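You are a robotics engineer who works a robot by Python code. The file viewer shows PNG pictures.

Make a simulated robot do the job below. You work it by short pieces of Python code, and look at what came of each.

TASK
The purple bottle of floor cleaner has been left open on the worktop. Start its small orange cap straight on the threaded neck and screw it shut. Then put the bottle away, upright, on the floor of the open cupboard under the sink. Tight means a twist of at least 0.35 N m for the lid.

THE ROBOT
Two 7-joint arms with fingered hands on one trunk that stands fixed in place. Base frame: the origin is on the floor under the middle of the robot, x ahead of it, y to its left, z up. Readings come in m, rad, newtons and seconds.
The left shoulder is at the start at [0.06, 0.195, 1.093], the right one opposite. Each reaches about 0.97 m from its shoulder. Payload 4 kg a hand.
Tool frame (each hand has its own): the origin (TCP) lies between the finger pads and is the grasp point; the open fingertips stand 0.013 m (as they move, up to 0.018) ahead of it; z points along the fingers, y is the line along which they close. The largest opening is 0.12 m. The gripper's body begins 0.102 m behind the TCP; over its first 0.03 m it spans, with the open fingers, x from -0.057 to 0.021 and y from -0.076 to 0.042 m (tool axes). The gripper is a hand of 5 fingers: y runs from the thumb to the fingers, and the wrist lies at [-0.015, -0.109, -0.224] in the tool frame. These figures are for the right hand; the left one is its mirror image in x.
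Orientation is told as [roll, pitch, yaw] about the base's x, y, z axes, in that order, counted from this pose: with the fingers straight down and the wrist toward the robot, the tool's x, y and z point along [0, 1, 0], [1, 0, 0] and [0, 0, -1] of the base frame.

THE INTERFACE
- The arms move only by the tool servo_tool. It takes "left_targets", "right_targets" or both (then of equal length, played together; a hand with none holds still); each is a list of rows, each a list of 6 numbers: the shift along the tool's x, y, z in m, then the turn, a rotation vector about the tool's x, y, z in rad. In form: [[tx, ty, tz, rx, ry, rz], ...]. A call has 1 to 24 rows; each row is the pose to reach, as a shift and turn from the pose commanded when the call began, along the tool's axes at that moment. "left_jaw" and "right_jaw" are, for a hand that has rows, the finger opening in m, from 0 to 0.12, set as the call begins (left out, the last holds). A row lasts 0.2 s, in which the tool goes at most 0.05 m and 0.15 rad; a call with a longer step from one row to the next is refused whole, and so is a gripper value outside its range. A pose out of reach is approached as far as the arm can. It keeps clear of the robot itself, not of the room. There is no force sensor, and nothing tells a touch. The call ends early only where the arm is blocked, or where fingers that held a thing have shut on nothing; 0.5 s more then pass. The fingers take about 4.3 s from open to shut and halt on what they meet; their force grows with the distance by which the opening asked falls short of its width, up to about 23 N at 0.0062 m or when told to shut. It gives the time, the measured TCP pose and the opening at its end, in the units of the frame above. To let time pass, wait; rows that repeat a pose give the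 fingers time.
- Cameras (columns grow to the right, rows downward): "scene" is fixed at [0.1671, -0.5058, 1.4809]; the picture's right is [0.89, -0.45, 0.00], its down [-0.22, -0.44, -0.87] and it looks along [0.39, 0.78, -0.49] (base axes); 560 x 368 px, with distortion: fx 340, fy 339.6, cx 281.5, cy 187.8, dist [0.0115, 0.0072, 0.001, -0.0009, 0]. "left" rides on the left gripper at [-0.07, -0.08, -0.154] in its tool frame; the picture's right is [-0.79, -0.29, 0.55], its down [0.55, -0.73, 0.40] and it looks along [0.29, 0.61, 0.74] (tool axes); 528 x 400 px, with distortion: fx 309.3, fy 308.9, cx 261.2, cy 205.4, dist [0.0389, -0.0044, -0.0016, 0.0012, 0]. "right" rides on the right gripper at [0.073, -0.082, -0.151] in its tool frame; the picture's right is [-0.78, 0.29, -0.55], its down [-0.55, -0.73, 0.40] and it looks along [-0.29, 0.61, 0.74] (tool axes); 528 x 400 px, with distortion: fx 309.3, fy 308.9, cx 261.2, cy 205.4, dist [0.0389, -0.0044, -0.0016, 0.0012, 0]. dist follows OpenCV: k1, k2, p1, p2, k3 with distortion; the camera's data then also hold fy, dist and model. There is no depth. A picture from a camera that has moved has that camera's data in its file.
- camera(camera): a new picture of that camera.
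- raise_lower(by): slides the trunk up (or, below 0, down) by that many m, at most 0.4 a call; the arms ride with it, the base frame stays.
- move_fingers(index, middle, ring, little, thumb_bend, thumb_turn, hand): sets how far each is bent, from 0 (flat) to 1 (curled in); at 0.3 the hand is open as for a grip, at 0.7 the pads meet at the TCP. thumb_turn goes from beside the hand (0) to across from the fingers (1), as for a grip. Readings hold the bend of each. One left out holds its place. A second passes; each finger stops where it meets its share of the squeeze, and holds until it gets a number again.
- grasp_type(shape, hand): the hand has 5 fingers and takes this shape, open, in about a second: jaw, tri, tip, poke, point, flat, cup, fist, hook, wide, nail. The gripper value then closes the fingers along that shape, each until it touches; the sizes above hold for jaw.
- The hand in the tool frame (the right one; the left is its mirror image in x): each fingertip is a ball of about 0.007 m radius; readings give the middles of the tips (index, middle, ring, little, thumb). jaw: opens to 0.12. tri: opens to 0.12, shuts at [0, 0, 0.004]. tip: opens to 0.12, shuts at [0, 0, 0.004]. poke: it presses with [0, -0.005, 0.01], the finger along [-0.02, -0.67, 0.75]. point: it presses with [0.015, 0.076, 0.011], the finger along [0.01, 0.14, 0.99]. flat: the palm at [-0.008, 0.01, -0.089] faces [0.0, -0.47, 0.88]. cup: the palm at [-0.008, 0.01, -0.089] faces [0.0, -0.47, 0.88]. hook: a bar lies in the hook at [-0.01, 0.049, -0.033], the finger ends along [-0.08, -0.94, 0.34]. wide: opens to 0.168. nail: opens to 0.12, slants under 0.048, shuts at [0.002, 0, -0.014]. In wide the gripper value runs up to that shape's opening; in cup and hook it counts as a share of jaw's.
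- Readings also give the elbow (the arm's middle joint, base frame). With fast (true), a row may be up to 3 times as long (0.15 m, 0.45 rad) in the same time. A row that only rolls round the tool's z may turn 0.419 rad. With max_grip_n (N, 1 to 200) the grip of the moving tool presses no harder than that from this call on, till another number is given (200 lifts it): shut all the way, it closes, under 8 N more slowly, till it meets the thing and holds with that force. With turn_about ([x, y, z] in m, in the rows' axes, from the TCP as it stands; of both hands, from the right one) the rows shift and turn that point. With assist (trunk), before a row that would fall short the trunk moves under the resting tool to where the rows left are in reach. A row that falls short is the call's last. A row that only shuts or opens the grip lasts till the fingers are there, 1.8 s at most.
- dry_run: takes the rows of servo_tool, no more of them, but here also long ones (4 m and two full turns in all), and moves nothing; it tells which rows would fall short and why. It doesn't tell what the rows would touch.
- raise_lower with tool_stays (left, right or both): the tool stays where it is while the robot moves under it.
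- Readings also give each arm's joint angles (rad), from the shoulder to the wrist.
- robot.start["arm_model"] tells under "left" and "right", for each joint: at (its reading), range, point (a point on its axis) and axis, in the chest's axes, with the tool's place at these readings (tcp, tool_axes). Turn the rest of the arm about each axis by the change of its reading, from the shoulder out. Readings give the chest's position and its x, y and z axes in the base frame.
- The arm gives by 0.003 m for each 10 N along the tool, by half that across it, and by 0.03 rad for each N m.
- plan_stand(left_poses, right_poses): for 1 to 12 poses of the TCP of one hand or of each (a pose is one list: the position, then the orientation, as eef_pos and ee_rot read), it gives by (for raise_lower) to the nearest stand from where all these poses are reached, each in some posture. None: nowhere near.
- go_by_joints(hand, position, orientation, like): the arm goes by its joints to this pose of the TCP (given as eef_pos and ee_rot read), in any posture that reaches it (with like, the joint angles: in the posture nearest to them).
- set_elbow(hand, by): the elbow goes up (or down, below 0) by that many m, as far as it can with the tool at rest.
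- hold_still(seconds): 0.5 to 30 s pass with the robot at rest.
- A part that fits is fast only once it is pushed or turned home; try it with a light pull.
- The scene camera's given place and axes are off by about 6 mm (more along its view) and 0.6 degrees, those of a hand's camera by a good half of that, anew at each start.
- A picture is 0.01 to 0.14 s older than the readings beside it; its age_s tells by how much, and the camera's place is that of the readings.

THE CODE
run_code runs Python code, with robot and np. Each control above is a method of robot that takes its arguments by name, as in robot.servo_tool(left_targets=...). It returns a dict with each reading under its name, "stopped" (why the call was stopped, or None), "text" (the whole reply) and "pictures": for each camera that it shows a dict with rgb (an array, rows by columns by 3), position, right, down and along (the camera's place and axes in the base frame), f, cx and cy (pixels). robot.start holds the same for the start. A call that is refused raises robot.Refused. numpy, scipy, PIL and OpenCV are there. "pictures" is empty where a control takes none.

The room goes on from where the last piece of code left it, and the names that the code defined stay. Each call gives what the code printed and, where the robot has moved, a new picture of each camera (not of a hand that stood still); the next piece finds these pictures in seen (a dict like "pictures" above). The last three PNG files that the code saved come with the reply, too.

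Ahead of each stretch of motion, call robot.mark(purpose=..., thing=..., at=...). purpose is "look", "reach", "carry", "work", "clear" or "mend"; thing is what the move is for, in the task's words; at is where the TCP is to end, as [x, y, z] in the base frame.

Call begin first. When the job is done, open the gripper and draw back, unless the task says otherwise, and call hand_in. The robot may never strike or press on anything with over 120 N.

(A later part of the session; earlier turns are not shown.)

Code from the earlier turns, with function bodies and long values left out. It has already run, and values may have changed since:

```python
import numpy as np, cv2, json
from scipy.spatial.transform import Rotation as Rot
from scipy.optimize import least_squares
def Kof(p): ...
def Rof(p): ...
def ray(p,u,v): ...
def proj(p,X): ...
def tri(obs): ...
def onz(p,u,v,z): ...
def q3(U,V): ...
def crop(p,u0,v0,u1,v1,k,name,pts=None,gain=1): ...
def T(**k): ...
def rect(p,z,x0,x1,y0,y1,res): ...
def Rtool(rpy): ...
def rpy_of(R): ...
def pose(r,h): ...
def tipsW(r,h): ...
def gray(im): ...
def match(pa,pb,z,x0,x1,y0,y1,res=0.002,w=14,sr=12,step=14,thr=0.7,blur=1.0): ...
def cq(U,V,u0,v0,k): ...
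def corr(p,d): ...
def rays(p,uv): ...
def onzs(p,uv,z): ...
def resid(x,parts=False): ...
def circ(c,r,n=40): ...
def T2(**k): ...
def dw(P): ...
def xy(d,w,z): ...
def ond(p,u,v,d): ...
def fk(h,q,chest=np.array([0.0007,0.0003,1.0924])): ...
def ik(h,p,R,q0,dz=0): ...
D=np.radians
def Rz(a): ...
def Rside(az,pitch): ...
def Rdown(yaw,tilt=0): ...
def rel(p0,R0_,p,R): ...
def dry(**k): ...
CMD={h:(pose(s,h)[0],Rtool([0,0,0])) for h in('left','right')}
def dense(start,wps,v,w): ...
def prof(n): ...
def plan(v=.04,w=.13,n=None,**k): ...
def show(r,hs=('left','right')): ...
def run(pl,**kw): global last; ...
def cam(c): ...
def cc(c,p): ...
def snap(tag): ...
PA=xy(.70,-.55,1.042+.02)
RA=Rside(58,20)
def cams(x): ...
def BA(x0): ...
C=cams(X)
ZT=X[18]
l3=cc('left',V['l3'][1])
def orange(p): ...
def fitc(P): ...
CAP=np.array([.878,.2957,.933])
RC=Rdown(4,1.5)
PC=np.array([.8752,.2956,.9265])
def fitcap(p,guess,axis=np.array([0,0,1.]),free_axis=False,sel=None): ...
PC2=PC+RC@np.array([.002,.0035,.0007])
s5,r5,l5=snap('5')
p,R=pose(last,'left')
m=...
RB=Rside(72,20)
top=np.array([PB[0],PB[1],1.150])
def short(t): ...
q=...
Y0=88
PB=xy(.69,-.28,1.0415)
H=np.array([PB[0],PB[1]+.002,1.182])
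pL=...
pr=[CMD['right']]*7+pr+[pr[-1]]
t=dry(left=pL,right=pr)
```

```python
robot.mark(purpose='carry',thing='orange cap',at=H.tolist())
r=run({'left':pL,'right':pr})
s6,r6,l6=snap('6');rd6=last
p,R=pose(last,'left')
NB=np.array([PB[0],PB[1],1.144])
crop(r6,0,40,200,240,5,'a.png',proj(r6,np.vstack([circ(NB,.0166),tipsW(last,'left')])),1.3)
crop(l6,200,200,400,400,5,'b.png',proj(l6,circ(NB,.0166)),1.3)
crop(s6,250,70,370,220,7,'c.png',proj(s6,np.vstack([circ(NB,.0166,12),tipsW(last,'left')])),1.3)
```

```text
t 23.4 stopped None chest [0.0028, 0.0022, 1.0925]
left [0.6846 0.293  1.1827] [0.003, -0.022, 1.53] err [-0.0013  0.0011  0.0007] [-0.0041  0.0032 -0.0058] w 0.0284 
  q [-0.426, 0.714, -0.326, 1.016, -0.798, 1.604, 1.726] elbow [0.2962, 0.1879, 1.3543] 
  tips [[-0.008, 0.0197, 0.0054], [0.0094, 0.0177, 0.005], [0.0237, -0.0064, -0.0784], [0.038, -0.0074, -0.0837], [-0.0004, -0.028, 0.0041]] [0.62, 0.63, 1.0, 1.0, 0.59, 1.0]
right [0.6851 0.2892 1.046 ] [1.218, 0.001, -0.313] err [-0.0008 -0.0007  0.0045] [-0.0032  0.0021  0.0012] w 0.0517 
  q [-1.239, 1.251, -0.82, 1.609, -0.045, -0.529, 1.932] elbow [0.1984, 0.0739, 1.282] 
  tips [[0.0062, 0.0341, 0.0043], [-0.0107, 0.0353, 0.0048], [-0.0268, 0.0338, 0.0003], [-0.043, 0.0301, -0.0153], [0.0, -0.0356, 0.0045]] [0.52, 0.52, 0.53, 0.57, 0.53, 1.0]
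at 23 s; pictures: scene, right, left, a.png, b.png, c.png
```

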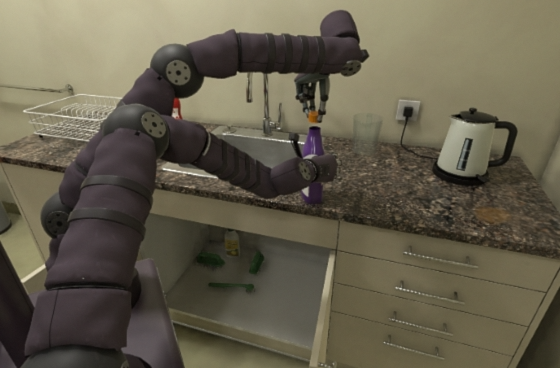

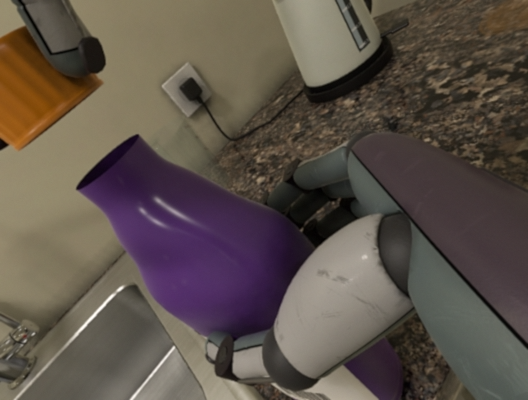

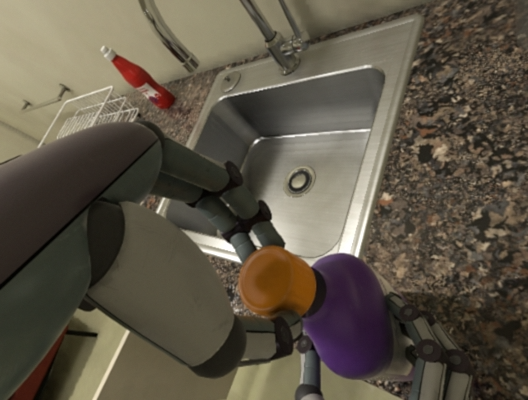

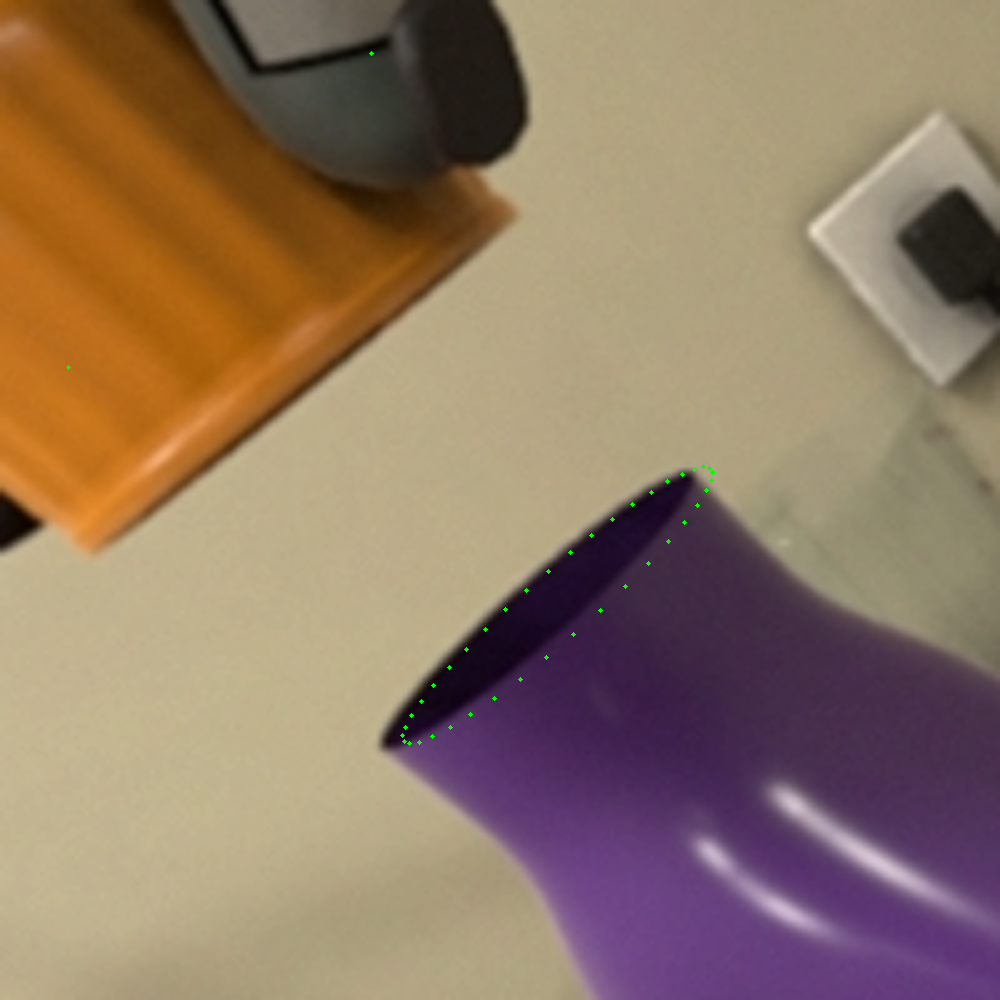

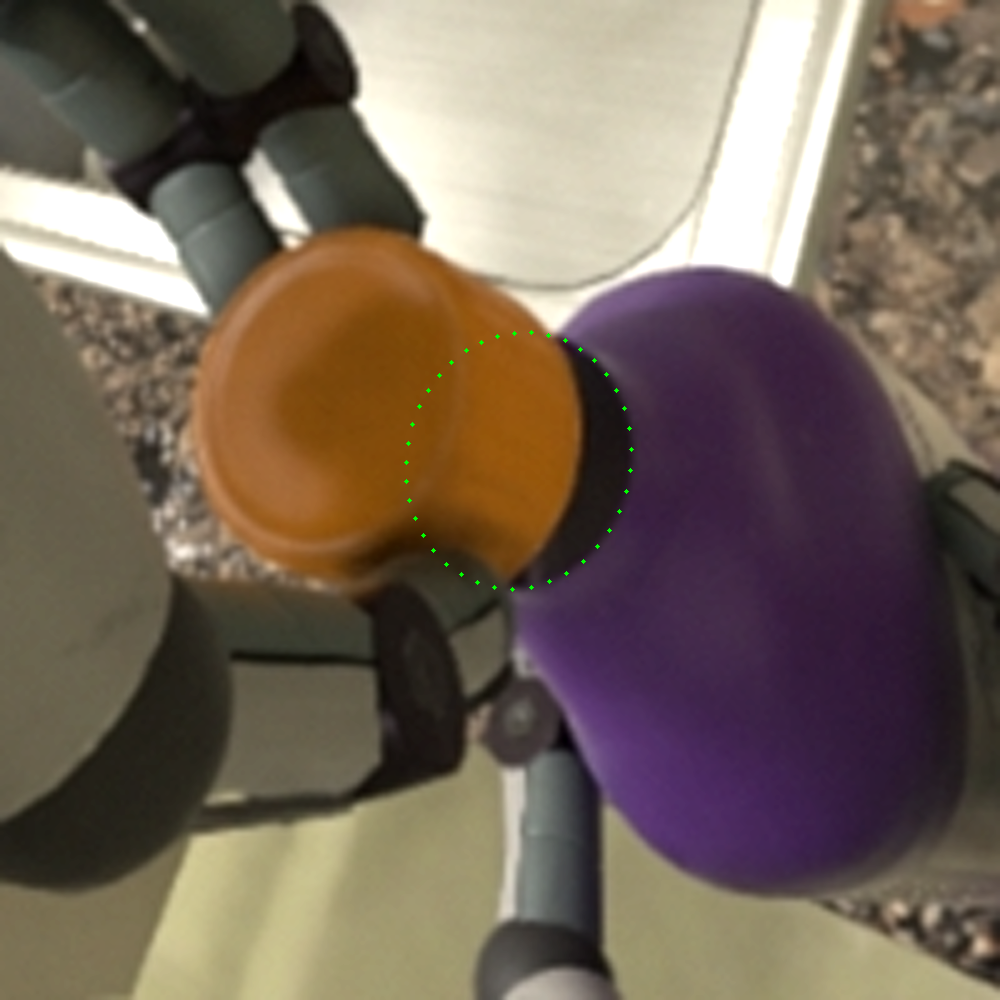

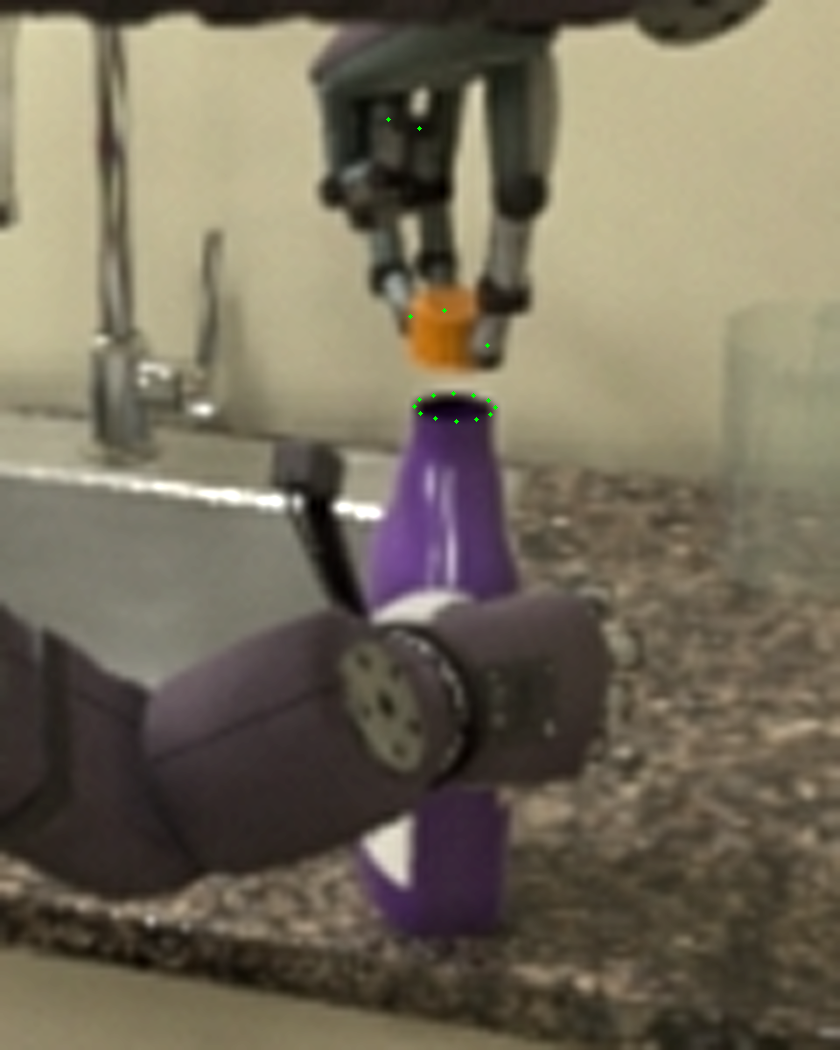

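```python
from scipy.spatial import ConvexHull
def hd(p,P3,uv):
    e=ConvexHull(proj(p,P3)).equations;return (np.array(uv)@e[:,:2].T+e[:,2]).max(1)
def capmodel(a,rb,rt):
    R=Rot.from_rotvec([a[3],a[4],0]).as_matrix()
    return np.vstack([circ([0,0,.023],rt-.0017,120),circ([0,0,.0224],rt-.0006,120),circ([0,0,.021],rt,120),circ([0,0,0],rb,120)])@R.T+a[:3]
A_=lambda l:[cq(*u,0,40,5) for u in l];B_=lambda l:[cq(*u,200,200,5) for u in l]
capR=A_([(91,555),(518,213),(310,388),(200,476),(420,298),(0,470),(478,172)])
capL=B_([(505,292),(553,337),(578,390),(581,450),(565,510),(535,555),(505,580),(365,226),(290,250),(225,315),(194,400),(205,480),(250,545),(310,585)])
cap3=[cq(*uv,270,255,10) for uv in [(700,268),(760,340),(794,470),(775,595),(720,685),(640,738),(560,756),(480,745),(540,175),(430,146),(310,180),(215,275),(173,410),(185,530),(245,640),(320,690)]]
nkR=A_([(381,746),(694,472),(530,584),(440,668),(620,514),(560,622)])
nkL=B_([(565,340),(610,380),(632,450),(618,515),(580,565),(540,586)])
def sh(p,d): q=dict(p);q['position']=p['position']+d;return q
def f(a):
    cm=capmodel(a[:5],a[5],a[6]);nm=circ([a[7],a[8],1.144],.0166,120);pr_,pl_=sh(r6,a[9:12]),sh(l6,a[12:15])
    return np.r_[np.r_[hd(pr_,cm,capR),hd(pl_,cm,capL),hd(pr_,nm,nkR),hd(pl_,nm,nkL),hd(l3,capmodel([a[15],a[16],ZT,0,0],a[5],a[6]),cap3)]/.4,a[9:15]/.001]
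o=least_squares(f,np.r_[.685,.29,1.166,0,0,.0202,.0195,.685,.29,np.zeros(6),.878,.296],x_scale=.001)
print(o.x,'\n',np.sqrt(np.diag(np.linalg.inv(o.jac.T@o.jac))),o.fun.round(1))
print('cap bottom in tool',R.T@(o.x[:3]-p))
crop(r6,0,0,200,220,5,'a.png',proj(sh(r6,o.x[9:12]),np.vstack([capmodel(o.x[:5],*o.x[5:7])[::4],circ([*o.x[7:9],1.144],.0166)])),1.3)
crop(l6,200,200,400,400,5,'b.png',proj(sh(l6,o.x[12:15]),np.vstack([capmodel(o.x[:5],*o.x[5:7])[::4],circ([*o.x[7:9],1.144],.0166)])),1.3)
```

```text
[ 0.6857  0.2891  1.1665 -0.0006  0.0156  0.0197  0.0199  0.6862  0.2915 -0.0008 -0.0011 -0.0002  0.0008  0.0011  0.0016  0.8778  0.2957] 
 [0.0007 0.0008 0.0002 0.0054 0.011  0.0001 0.0001 0.0008 0.0008 0.0008 0.0007 0.0001 0.0008 0.0007 0.0005 0.0001 0.0001] [ 2.1 -0.2 -0.1  0.8 -0.5 -4.  -1.5 -0.7 -1.3 -0.1 -0.1  0.2 -0.2 -1.1 -0.4 -0.8  0.4  1.4 -0.8 -2.9  2.   2.8  2.3 -2.3 -1.3 -2.9 -4.4  1.   0.2
  0.4  0.1  0.4  0.6  1.8  1.6  0.4  0.8  1.3  0.7  0.5  0.6 -0.8  0.7  1.5  1.6  1.1  1.2  1.3 -0.4 -0.8 -1.1 -0.2  0.8  1.1  1.6]
cap bottom in tool [-0.0013 -0.0042  0.0161]
at 23 s; pictures: a.png, b.png
```

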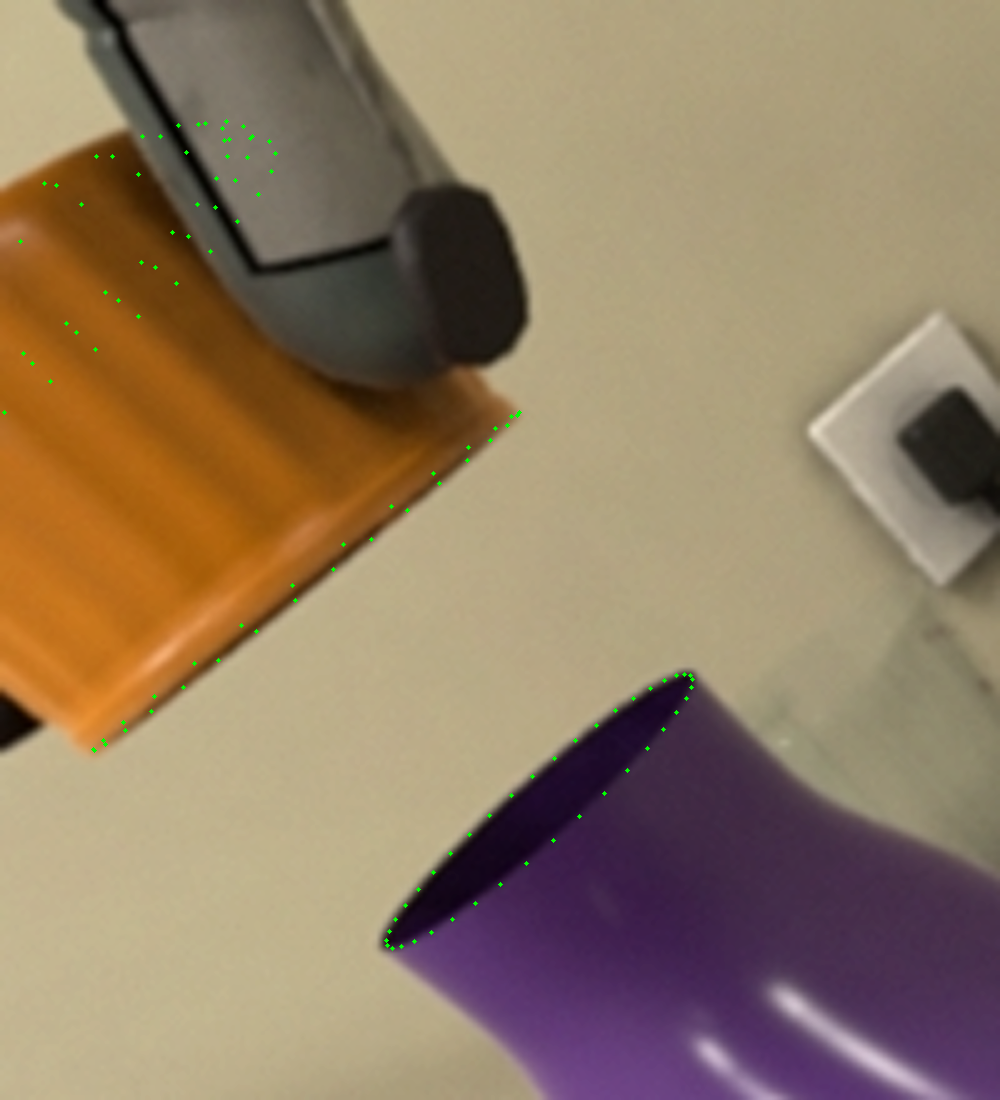

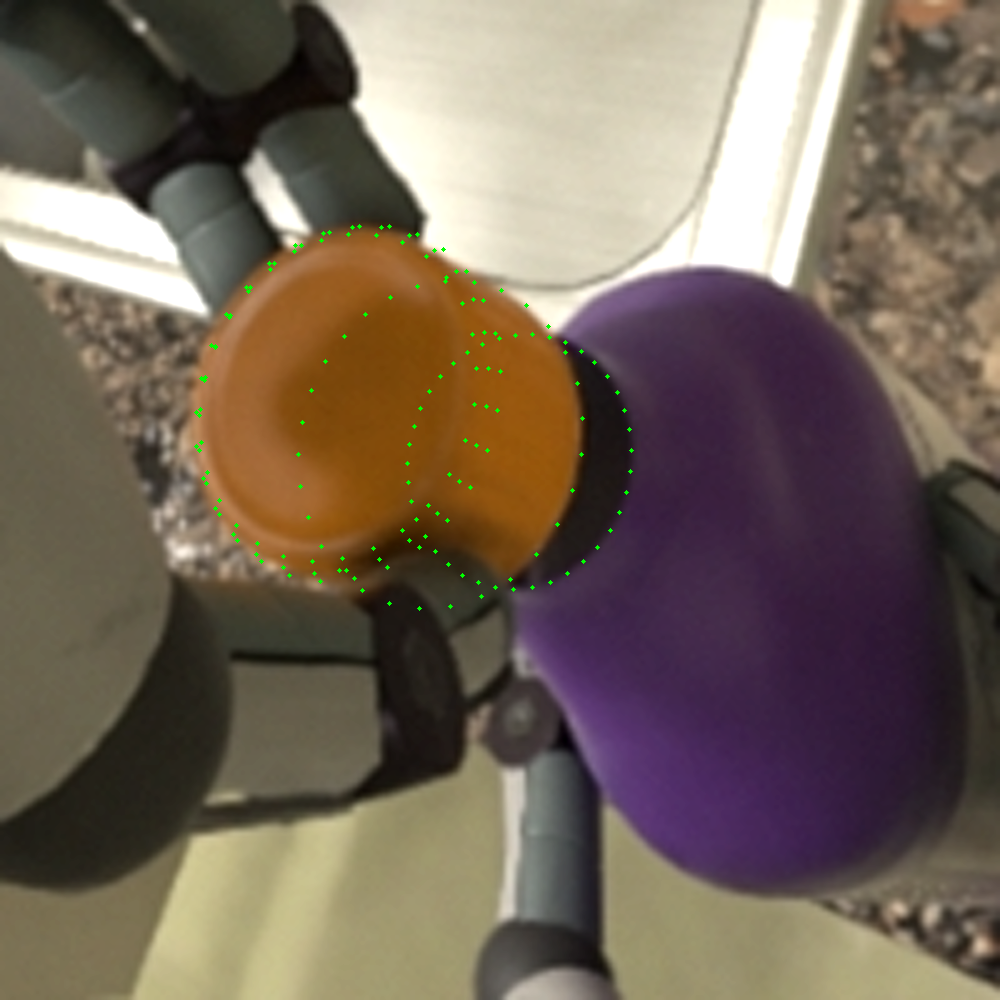

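```python
NB=np.array([.6862,.2915,1.144]);RL=CMD['left'][1]
H1=H+[.0005,.0024,-.0225-.006]
robot.mark(purpose='carry',thing='orange cap',at=H1.tolist())
r=run(plan(v=.007,left=[(H1+[0,0,.012],RL),(H1,RL)]))
def neckview(name='a.png',zs=(-.006,)):
    p=cam('right');q=sh(r6,o6[9:12]);q['rgb']=p['rgb']
    crop(q,0,40,220,260,5,name,proj(q,np.vstack([circ(NB,.0166,16)]+[circ(NB+[0,0,z],.0197,40) for z in zs])),1.3);return q
o6=o.x.copy()
q7=neckview()
```

```text
t 25.4 stopped None chest [0.0024, 0.0021, 1.0923]
left [0.6854 0.2946 1.1535] [0.001, -0.026, 1.532] err [-0.001   0.0003  0.    ] [-0.0001  0.001  -0.0039] w 0.027 
  q [-0.428, 0.703, -0.34, 1.108, -0.794, 1.536, 1.78] elbow [0.2977, 0.1911, 1.3559] 
  tips [[-0.0088, 0.0173, 0.0038], [0.0074, 0.018, 0.0051], [0.0237, -0.0064, -0.0784], [0.038, -0.0074, -0.0837], [0.0008, -0.0286, 0.0042]] [0.63, 0.63, 1.0, 1.0, 0.6, 1.0]
at 25 s; pictures: scene, left, a.png
```

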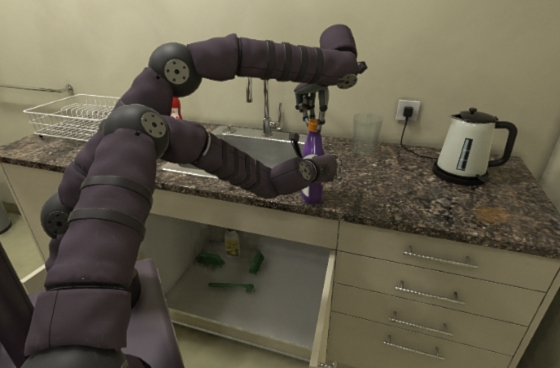

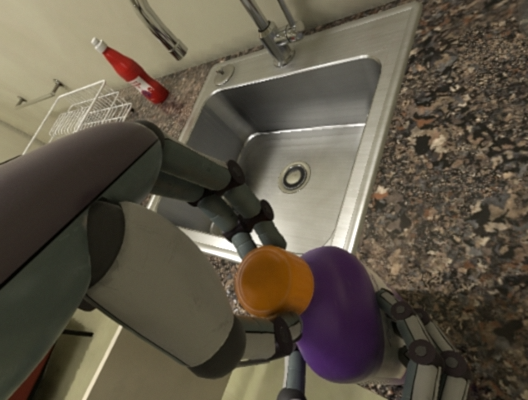

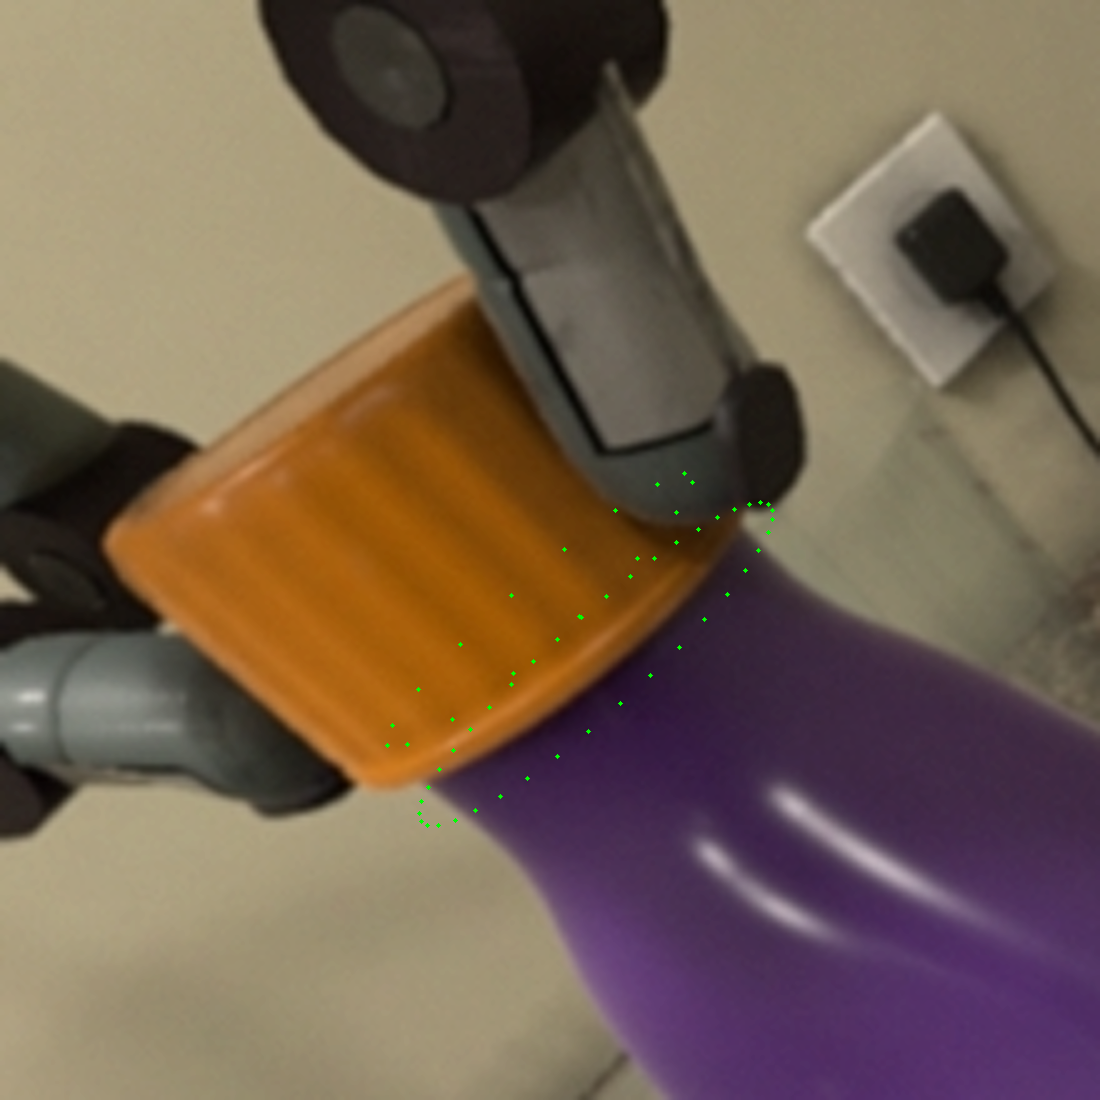

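```python
s7,r7,l7=snap('7');rd7=last
crop(l7,200,220,350,350,7,'b.png',None,1.5)
crop(l6,200,220,350,350,7,'c.png',None,1.5)
def fitR(q,ptsl,a0,fix=None):
    uv=A_(ptsl)
    def f(a): return np.r_[hd(q,capmodel(a[:5],.0197,a[5]),uv)/.4,(a[5]-.0192)/.0005]
    o=least_squares(f,np.r_[a0,0,0,.0192],x_scale=.001);print(o.x[:3]-NB,np.degrees(o.x[3:5]),o.x[5],np.sqrt(np.diag(np.linalg.inv(o.jac.T@o.jac))),o.fun.round(1));return o.x
a=fitR(q7,[(385,791),(430,778),(500,745),(600,682),(690,600),(741,525),(105,540),(150,490),(260,408),(380,322),(465,275),(160,620),(350,778)],NB)
crop(q7,0,40,220,260,5,'a.png',proj(q7,capmodel(a[:5],.0197,a[5])[::3]),1.3)
show(last)
```

```text
[-0.0015 -0.0006 -0.0014] [ 7.0986 -1.9019] 0.0198106033809973 [0.0007 0.0008 0.0001 0.0078 0.0062 0.0002] [ 0.2 -0.7 -0.5  1.1  0.7 -0.8  0.7  0.1 -1.5  0.8  0.1 -0.1 -0.4  1.2]
t 25.4 stopped None chest [0.0024, 0.0021, 1.0923]
left [0.6854 0.2946 1.1535] [0.001, -0.026, 1.532] err [-0.001   0.0003  0.    ] [-0.0001  0.001  -0.0039] w 0.027 
  q [-0.428, 0.703, -0.34, 1.108, -0.794, 1.536, 1.78] elbow [0.2977, 0.1911, 1.3559] 
  tips [[-0.0088, 0.0173, 0.0038], [0.0074, 0.018, 0.0051], [0.0237, -0.0064, -0.0784], [0.038, -0.0074, -0.0837], [0.0008, -0.0286, 0.0042]] [0.63, 0.63, 1.0, 1.0, 0.6, 1.0]
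right [0.6853 0.2889 1.046 ] [1.217, 0.001, -0.313] err [-0.0006 -0.001   0.0045] [-0.0042  0.0024  0.0012] w 0.0517 
  q [-1.239, 1.25, -0.82, 1.607, -0.045, -0.527, 1.932] elbow [0.1959, 0.0711, 1.2812] 
  tips [[0.0062, 0.0341, 0.0043], [-0.0107, 0.0353, 0.0048], [-0.0268, 0.0338, 0.0003], [-0.043, 0.0301, -0.0153], [0.0, -0.0356, 0.0045]] [0.52, 0.51, 0.53, 0.56, 0.53, 1.0]
at 25 s; pictures: b.png, c.png, a.png
```

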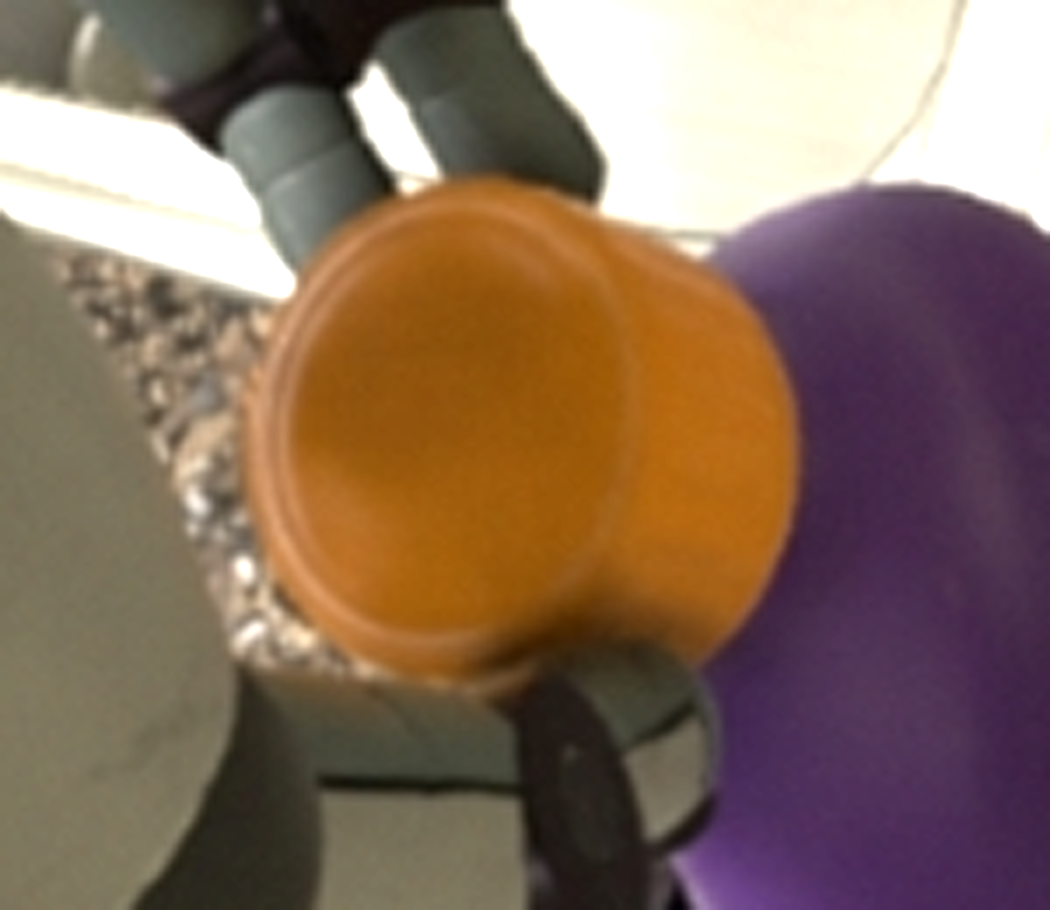

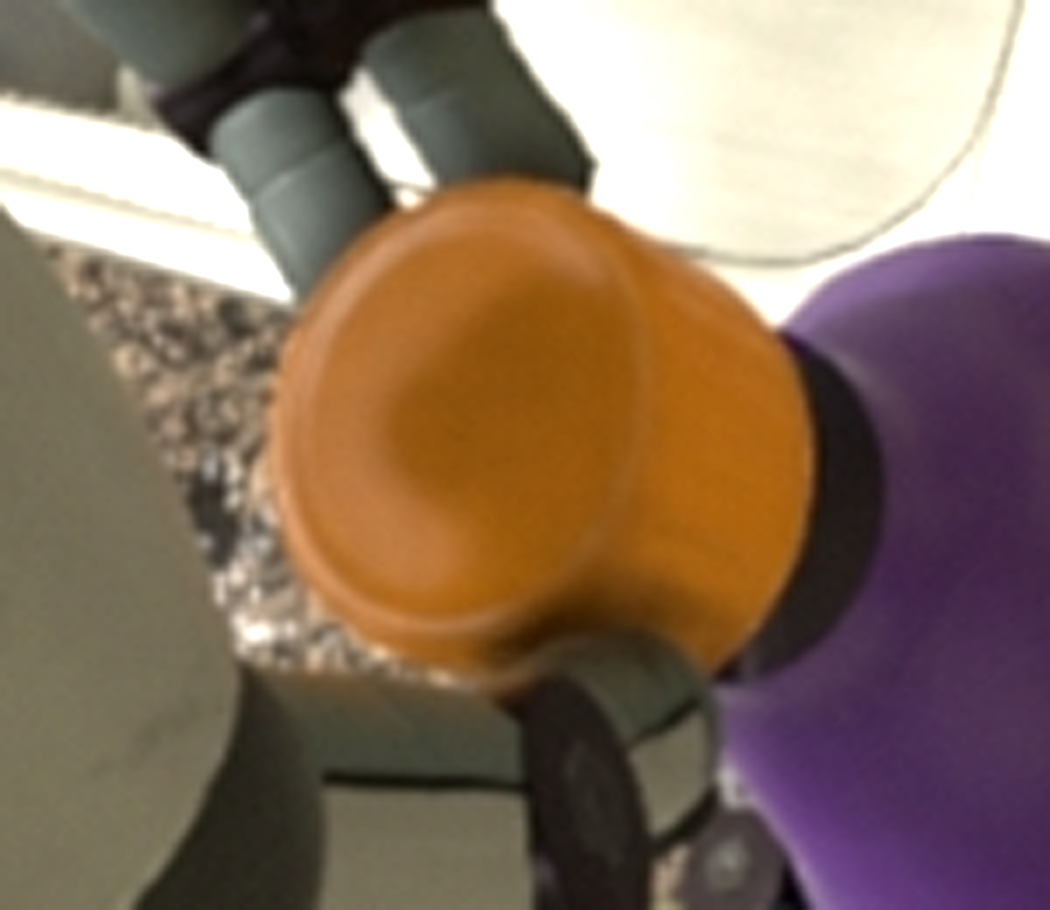

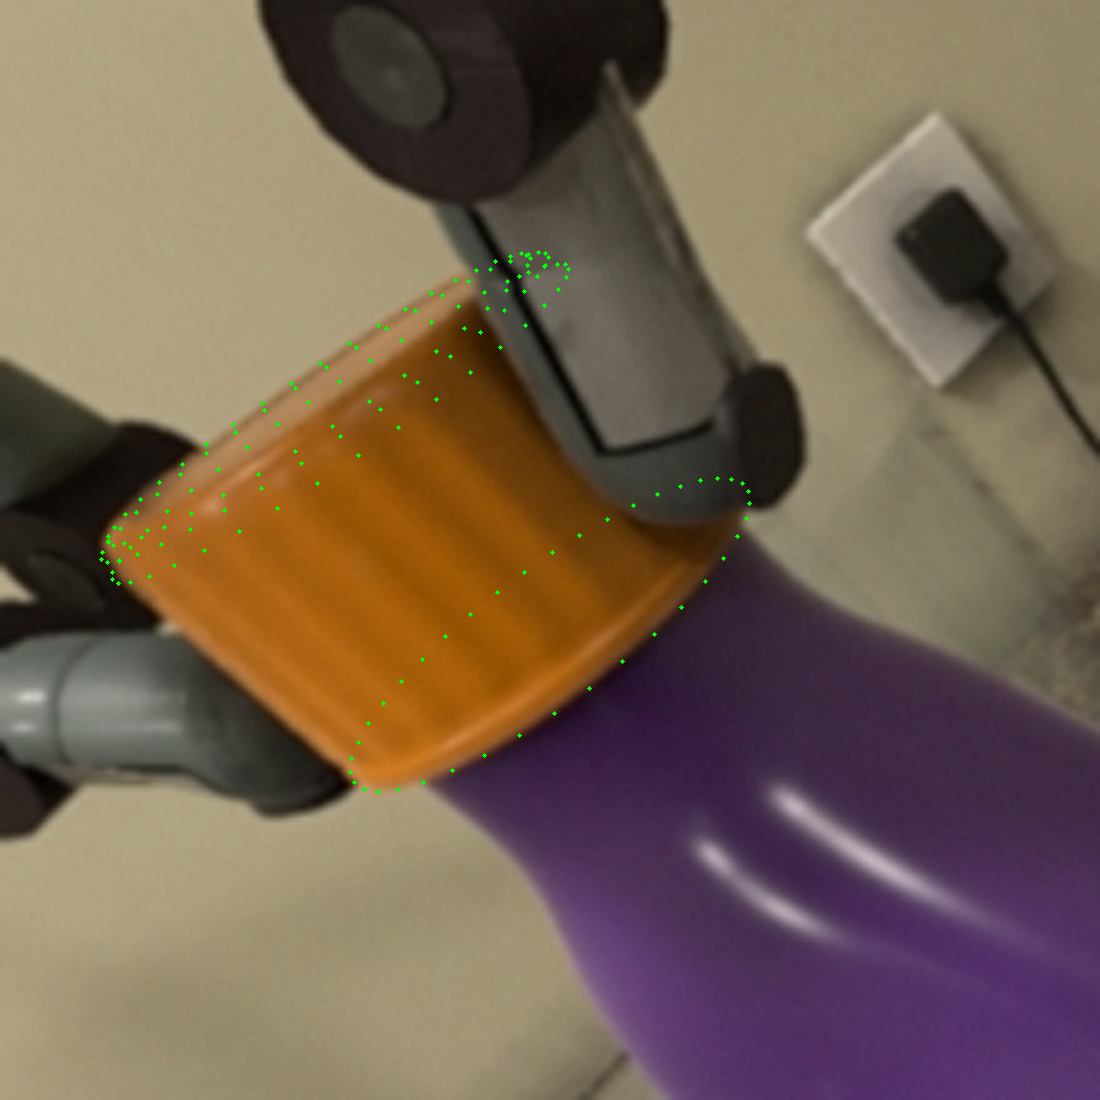

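```python
B7=lambda l:[cq(*u,200,220,7) for u in l]
capL7=B7([(485,177),(390,197),(310,262),(258,360),(247,450),(275,560),(335,640),(420,683),(700,260),(760,325),(795,405),(798,480),(775,570),(725,648)])
capL6=B7([(510,177),(420,197),(335,265),(285,350),(270,440),(292,545),(350,625),(430,675),(710,275),(775,335),(808,400),(813,490),(790,575),(740,648)])
capR7=A_([(385,791),(430,778),(500,745),(600,682),(690,600),(741,525),(105,540),(150,490),(260,408),(380,322),(465,275),(160,620),(350,778)])
capR6=capR+[cq(*u,0,0,5) for u in[(0,188),(60,156),(125,130)]]
def capm(a,rb,rt,hh):
    R=Rot.from_rotvec([a[3],a[4],0]).as_matrix()
    return np.vstack([circ([0,0,hh],rt-.0017,120),circ([0,0,hh-.0006],rt-.0006,120),circ([0,0,hh-.002],rt,120),circ([0,0,0],rb,120)])@R.T+a[:3]
def f(a):
    c6=capm(a[:5],a[5],a[6],a[17]);c7=capm(a[18:23],a[5],a[6],a[17]);nm=circ([a[7],a[8],1.144],a[26],120);pr_,pl_=sh(r6,a[9:12]),sh(l6,a[12:15]);pl7=sh(pl_,H1-H+a[23:26])
    return np.r_[np.r_[hd(pr_,c6,capR6),hd(pl_,c6,capL6),hd(pr_,c7,capR7),hd(pl7,c7,capL7),hd(pr_,nm,nkR),hd(pl_,nm,nkL),hd(l3,capm([a[15],a[16],ZT+a[27],0,0],a[5],a[6],a[17]),cap3)]/.4,a[9:15]/.001,a[23:26]/[.0004,.0004,.001],(a[26]-.0166)/.0002,a[27]/.001]
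o=least_squares(f,np.r_[o6,.023,a[:5],0,0,0,.0166,0],x_scale=.001);x=o.x;sd=np.sqrt(np.diag(np.linalg.inv(o.jac.T@o.jac)))
N=np.r_[x[7:9],1.144]
print('neck',N,x[26],'cap6',x[:3]-N,np.degrees(x[3:5]),'cap7',x[18:21]-N,np.degrees(x[21:23]),'dims',x[5:7],x[17],'cams',x[9:15],x[23:26]);print(sd,o.fun.round(1))
```

```text
neck [0.686  0.2914 1.144 ] 0.016786438480444966 cap6 [-0.0005 -0.0023  0.0223] [0.6506 1.0029] cap7 [ 0.      0.001  -0.0022] [ 6.2517 -1.0325] dims [0.0196 0.0195] 0.024022360223480834 cams [-0.0007 -0.001  -0.0003  0.0007  0.001   0.0014] [-0.0003  0.0002  0.0011]
[0.0007 0.0008 0.0002 0.0067 0.0074 0.0001 0.0001 0.0007 0.0008 0.0008 0.0007 0.0001 0.0008 0.0007 0.0006 0.0003 0.0003 0.0002 0.0008 0.0008 0.0001
 0.0061 0.0055 0.0003 0.0003 0.0004 0.0001 0.0008] [ 2.1  0.  -0.3  1.2 -1.7 -2.8 -0.7  0.4  0.2 -0.9 -0.1  0.3  0.5  1.2  0.1 -1.7 -2.2  1.9 -1.3 -1.3  0.3 -0.1  0.1  0.1 -0.9 -1.5 -0.8  1.4  1.2
 -0.1 -0.3 -0.2 -0.8  1.4 -0.1  1.7  0.1 -0.2  0.6  0.6  1.   0.4 -1.2 -1.3 -0.5 -0.8 -1.4  0.2  0.   0.5  2.2  1.3  1.4 -2.4 -1.5 -3.  -4.8  0.4
 -0.2  0.2 -0.1  0.1  0.1  1.4  1.  -0.3  0.   0.6  0.1  0.1  0.3 -0.4  0.3  0.5  0.4 -0.   0.5  1.1  0.  -0.7 -1.  -0.3  0.7  1.   1.4 -0.6  0.4
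  1.1  0.9  1.9]
at 25 s; pictures: none, as the robot has not moved
```

```python
def about(P,R,c,rv,d=np.zeros(3)):
    Q=Rot.from_rotvec(rv).as_matrix();return (c+Q@(P-c)+d,Q@R)
cb=NB+[0,0,-.002];dsh=np.array([.0007,.0018,.0005]);rv=-D(np.array([6.5,-1.4,0]))
rows=[(H1+dsh*[.5,.5,1],RL),(H1+dsh,RL)]+[about(H1,RL,cb,rv*u,dsh*[1-.3*u,1-.5*u,1-u]) for u in(.25,.5,.75,1)]
robot.mark(purpose='mend',thing='orange cap',at=rows[-1][0].tolist())
r=run({'left':rows})
q8=neckview(zs=(-.002,));s8,r8,l8=snap('8')
crop(l8,200,220,350,350,7,'b.png',None,1.5)
```

```text
t 27.2 stopped None chest [0.0029, 0.0022, 1.0924]
left [0.6859 0.2983 1.1549] [0.023, 0.084, 1.532] err [-0.0013  0.0018  0.0018] [ 0.0041  0.0023 -0.0047] w 0.027 
  q [-0.365, 0.716, -0.295, 1.012, -0.71, 1.571, 1.702] elbow [0.3051, 0.1993, 1.3433] 
  tips [[-0.0088, 0.0173, 0.0038], [0.0091, 0.017, 0.0048], [0.0237, -0.0064, -0.0784], [0.038, -0.0074, -0.0837], [0.0014, -0.0288, 0.004]] [0.63, 0.63, 1.0, 1.0, 0.6, 1.0]
at 27 s; pictures: scene, left, a.png, b.png
```

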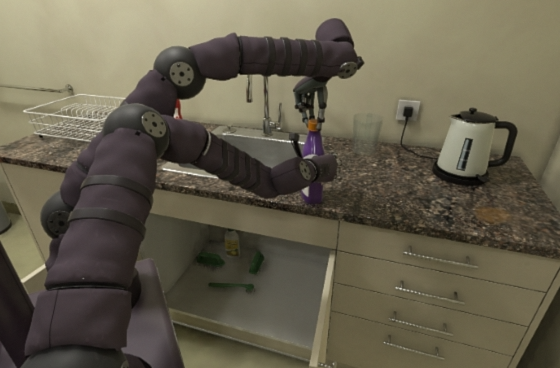

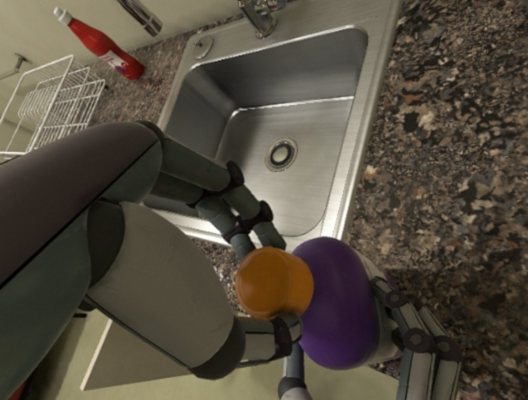

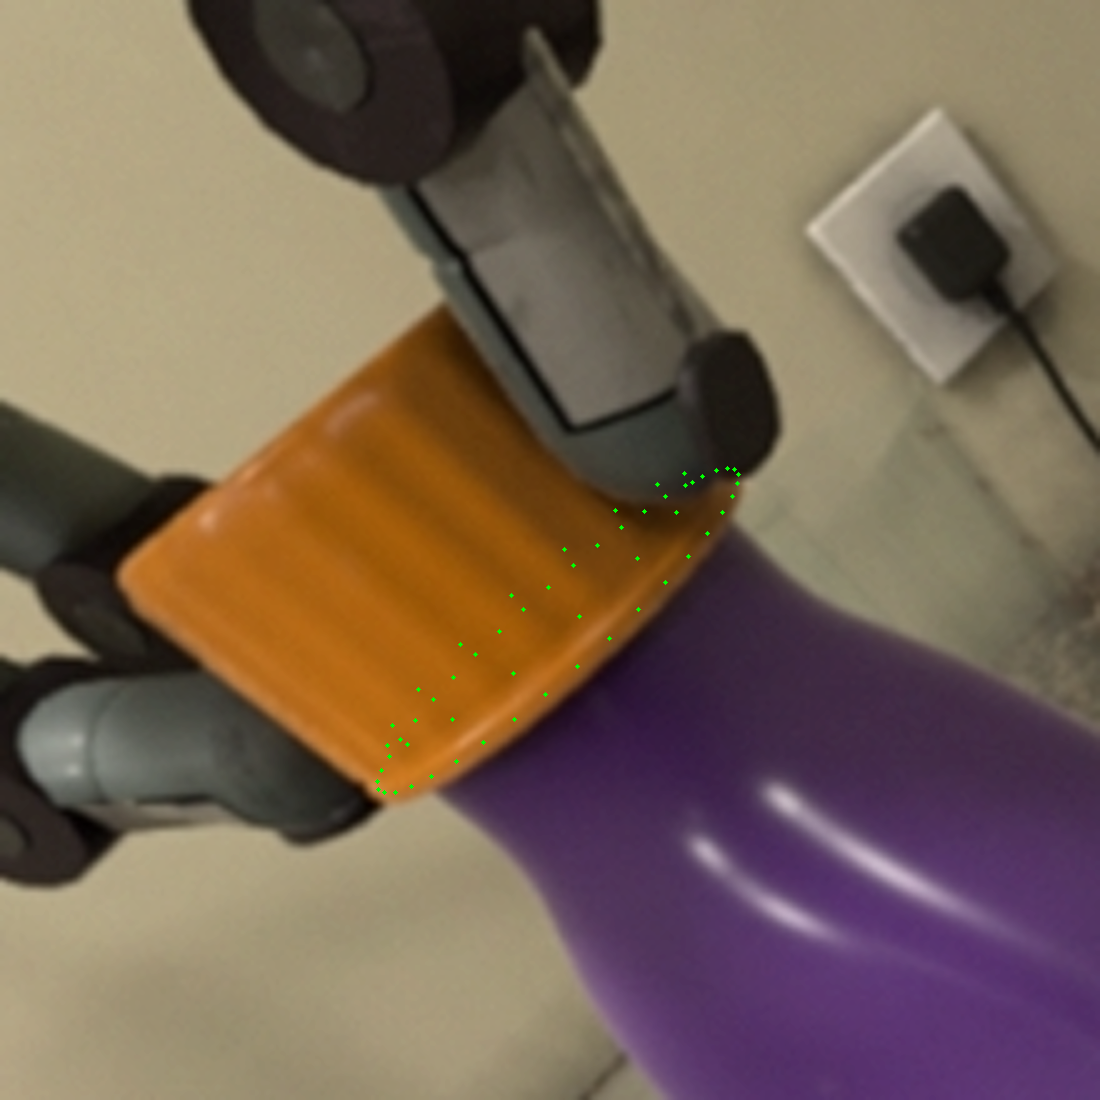

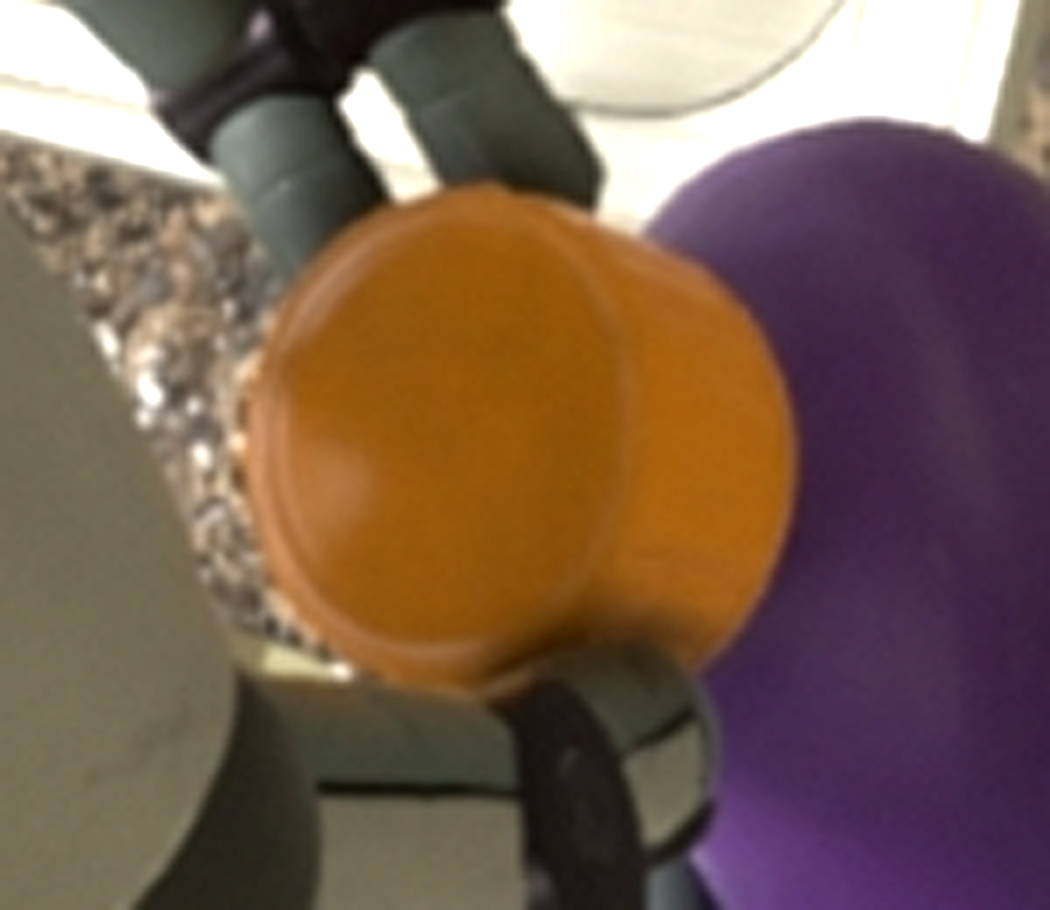

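```python
def fitR(q,ptsl):
    uv=A_(ptsl)
    def f(a): return hd(q,capm(a,.0197,.0196,.0237),uv)/.4
    o=least_squares(f,np.r_[NB,0,0],x_scale=.001);print(o.x[:3]-NB,np.degrees(o.x[3:5]),np.sqrt(np.diag(np.linalg.inv(o.jac.T@o.jac))),o.fun.round(1));return o.x
fitR(q7,[(385,791),(430,778),(500,745),(600,682),(690,600),(741,525),(105,540),(150,490),(260,408),(380,322),(465,275),(160,620),(350,778)])
a8=fitR(q8,[(390,803),(440,790),(520,738),(600,675),(680,596),(742,495),(118,575),(160,527),(260,445),(360,365),(440,305),(190,665),(365,787)])
```

```text
[-0.0072 -0.0073 -0.0014] [2.3749 2.0339] [0.0003 0.0003 0.0001 0.005  0.008 ] [-3.3 -2.1  1.1  4.7  2.9 -4.6 -3.4  1.2  2.3  2.5 -2.9  2.4  1.2]
[-0.      0.001  -0.0029] [ 1.6076 -1.2283] [0.0005 0.0005 0.0001 0.0062 0.0045] [-1.6 -0.3 -0.7  0.2  0.6  0.6 -0.6  0.8 -0.1 -0.1 -0.7  3.3 -1.4]
at 27 s; pictures: none, as the robot has not moved
```

```python
P,R=CMD['left']
rows=[about(P,R,NB+[0,0,-.003],-D(np.array([1.0,-.8,0]))*u,np.array([0,-.0003,-.002])*u) for u in(.5,1)]
robot.mark(purpose='work',thing='orange cap',at=rows[-1][0].tolist())
r=run({'left':rows})
q9=neckview(zs=(-.005,));s9,r9,l9=snap('9')
crop(l9,200,220,350,350,7,'b.png',None,1.5)
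```

```text
t 28.2 stopped None chest [0.0025, 0.0021, 1.0925]
left [0.6853 0.2968 1.1518] [0.035, 0.1, 1.532] err [-0.002   0.0004  0.0008] [ 0.006   0.0009 -0.0059] w 0.0282 
  q [-0.353, 0.724, -0.286, 0.99, -0.7, 1.588, 1.684] elbow [0.309, 0.2043, 1.3411] 
  tips [[-0.0085, 0.0173, 0.0047], [0.0086, 0.0174, 0.004], [0.0237, -0.0064, -0.0784], [0.038, -0.0074, -0.0837], [0.0014, -0.0288, 0.004]] [0.64, 0.64, 1.0, 1.0, 0.59, 1.0]
at 28 s; pictures: scene, a.png, b.png
```

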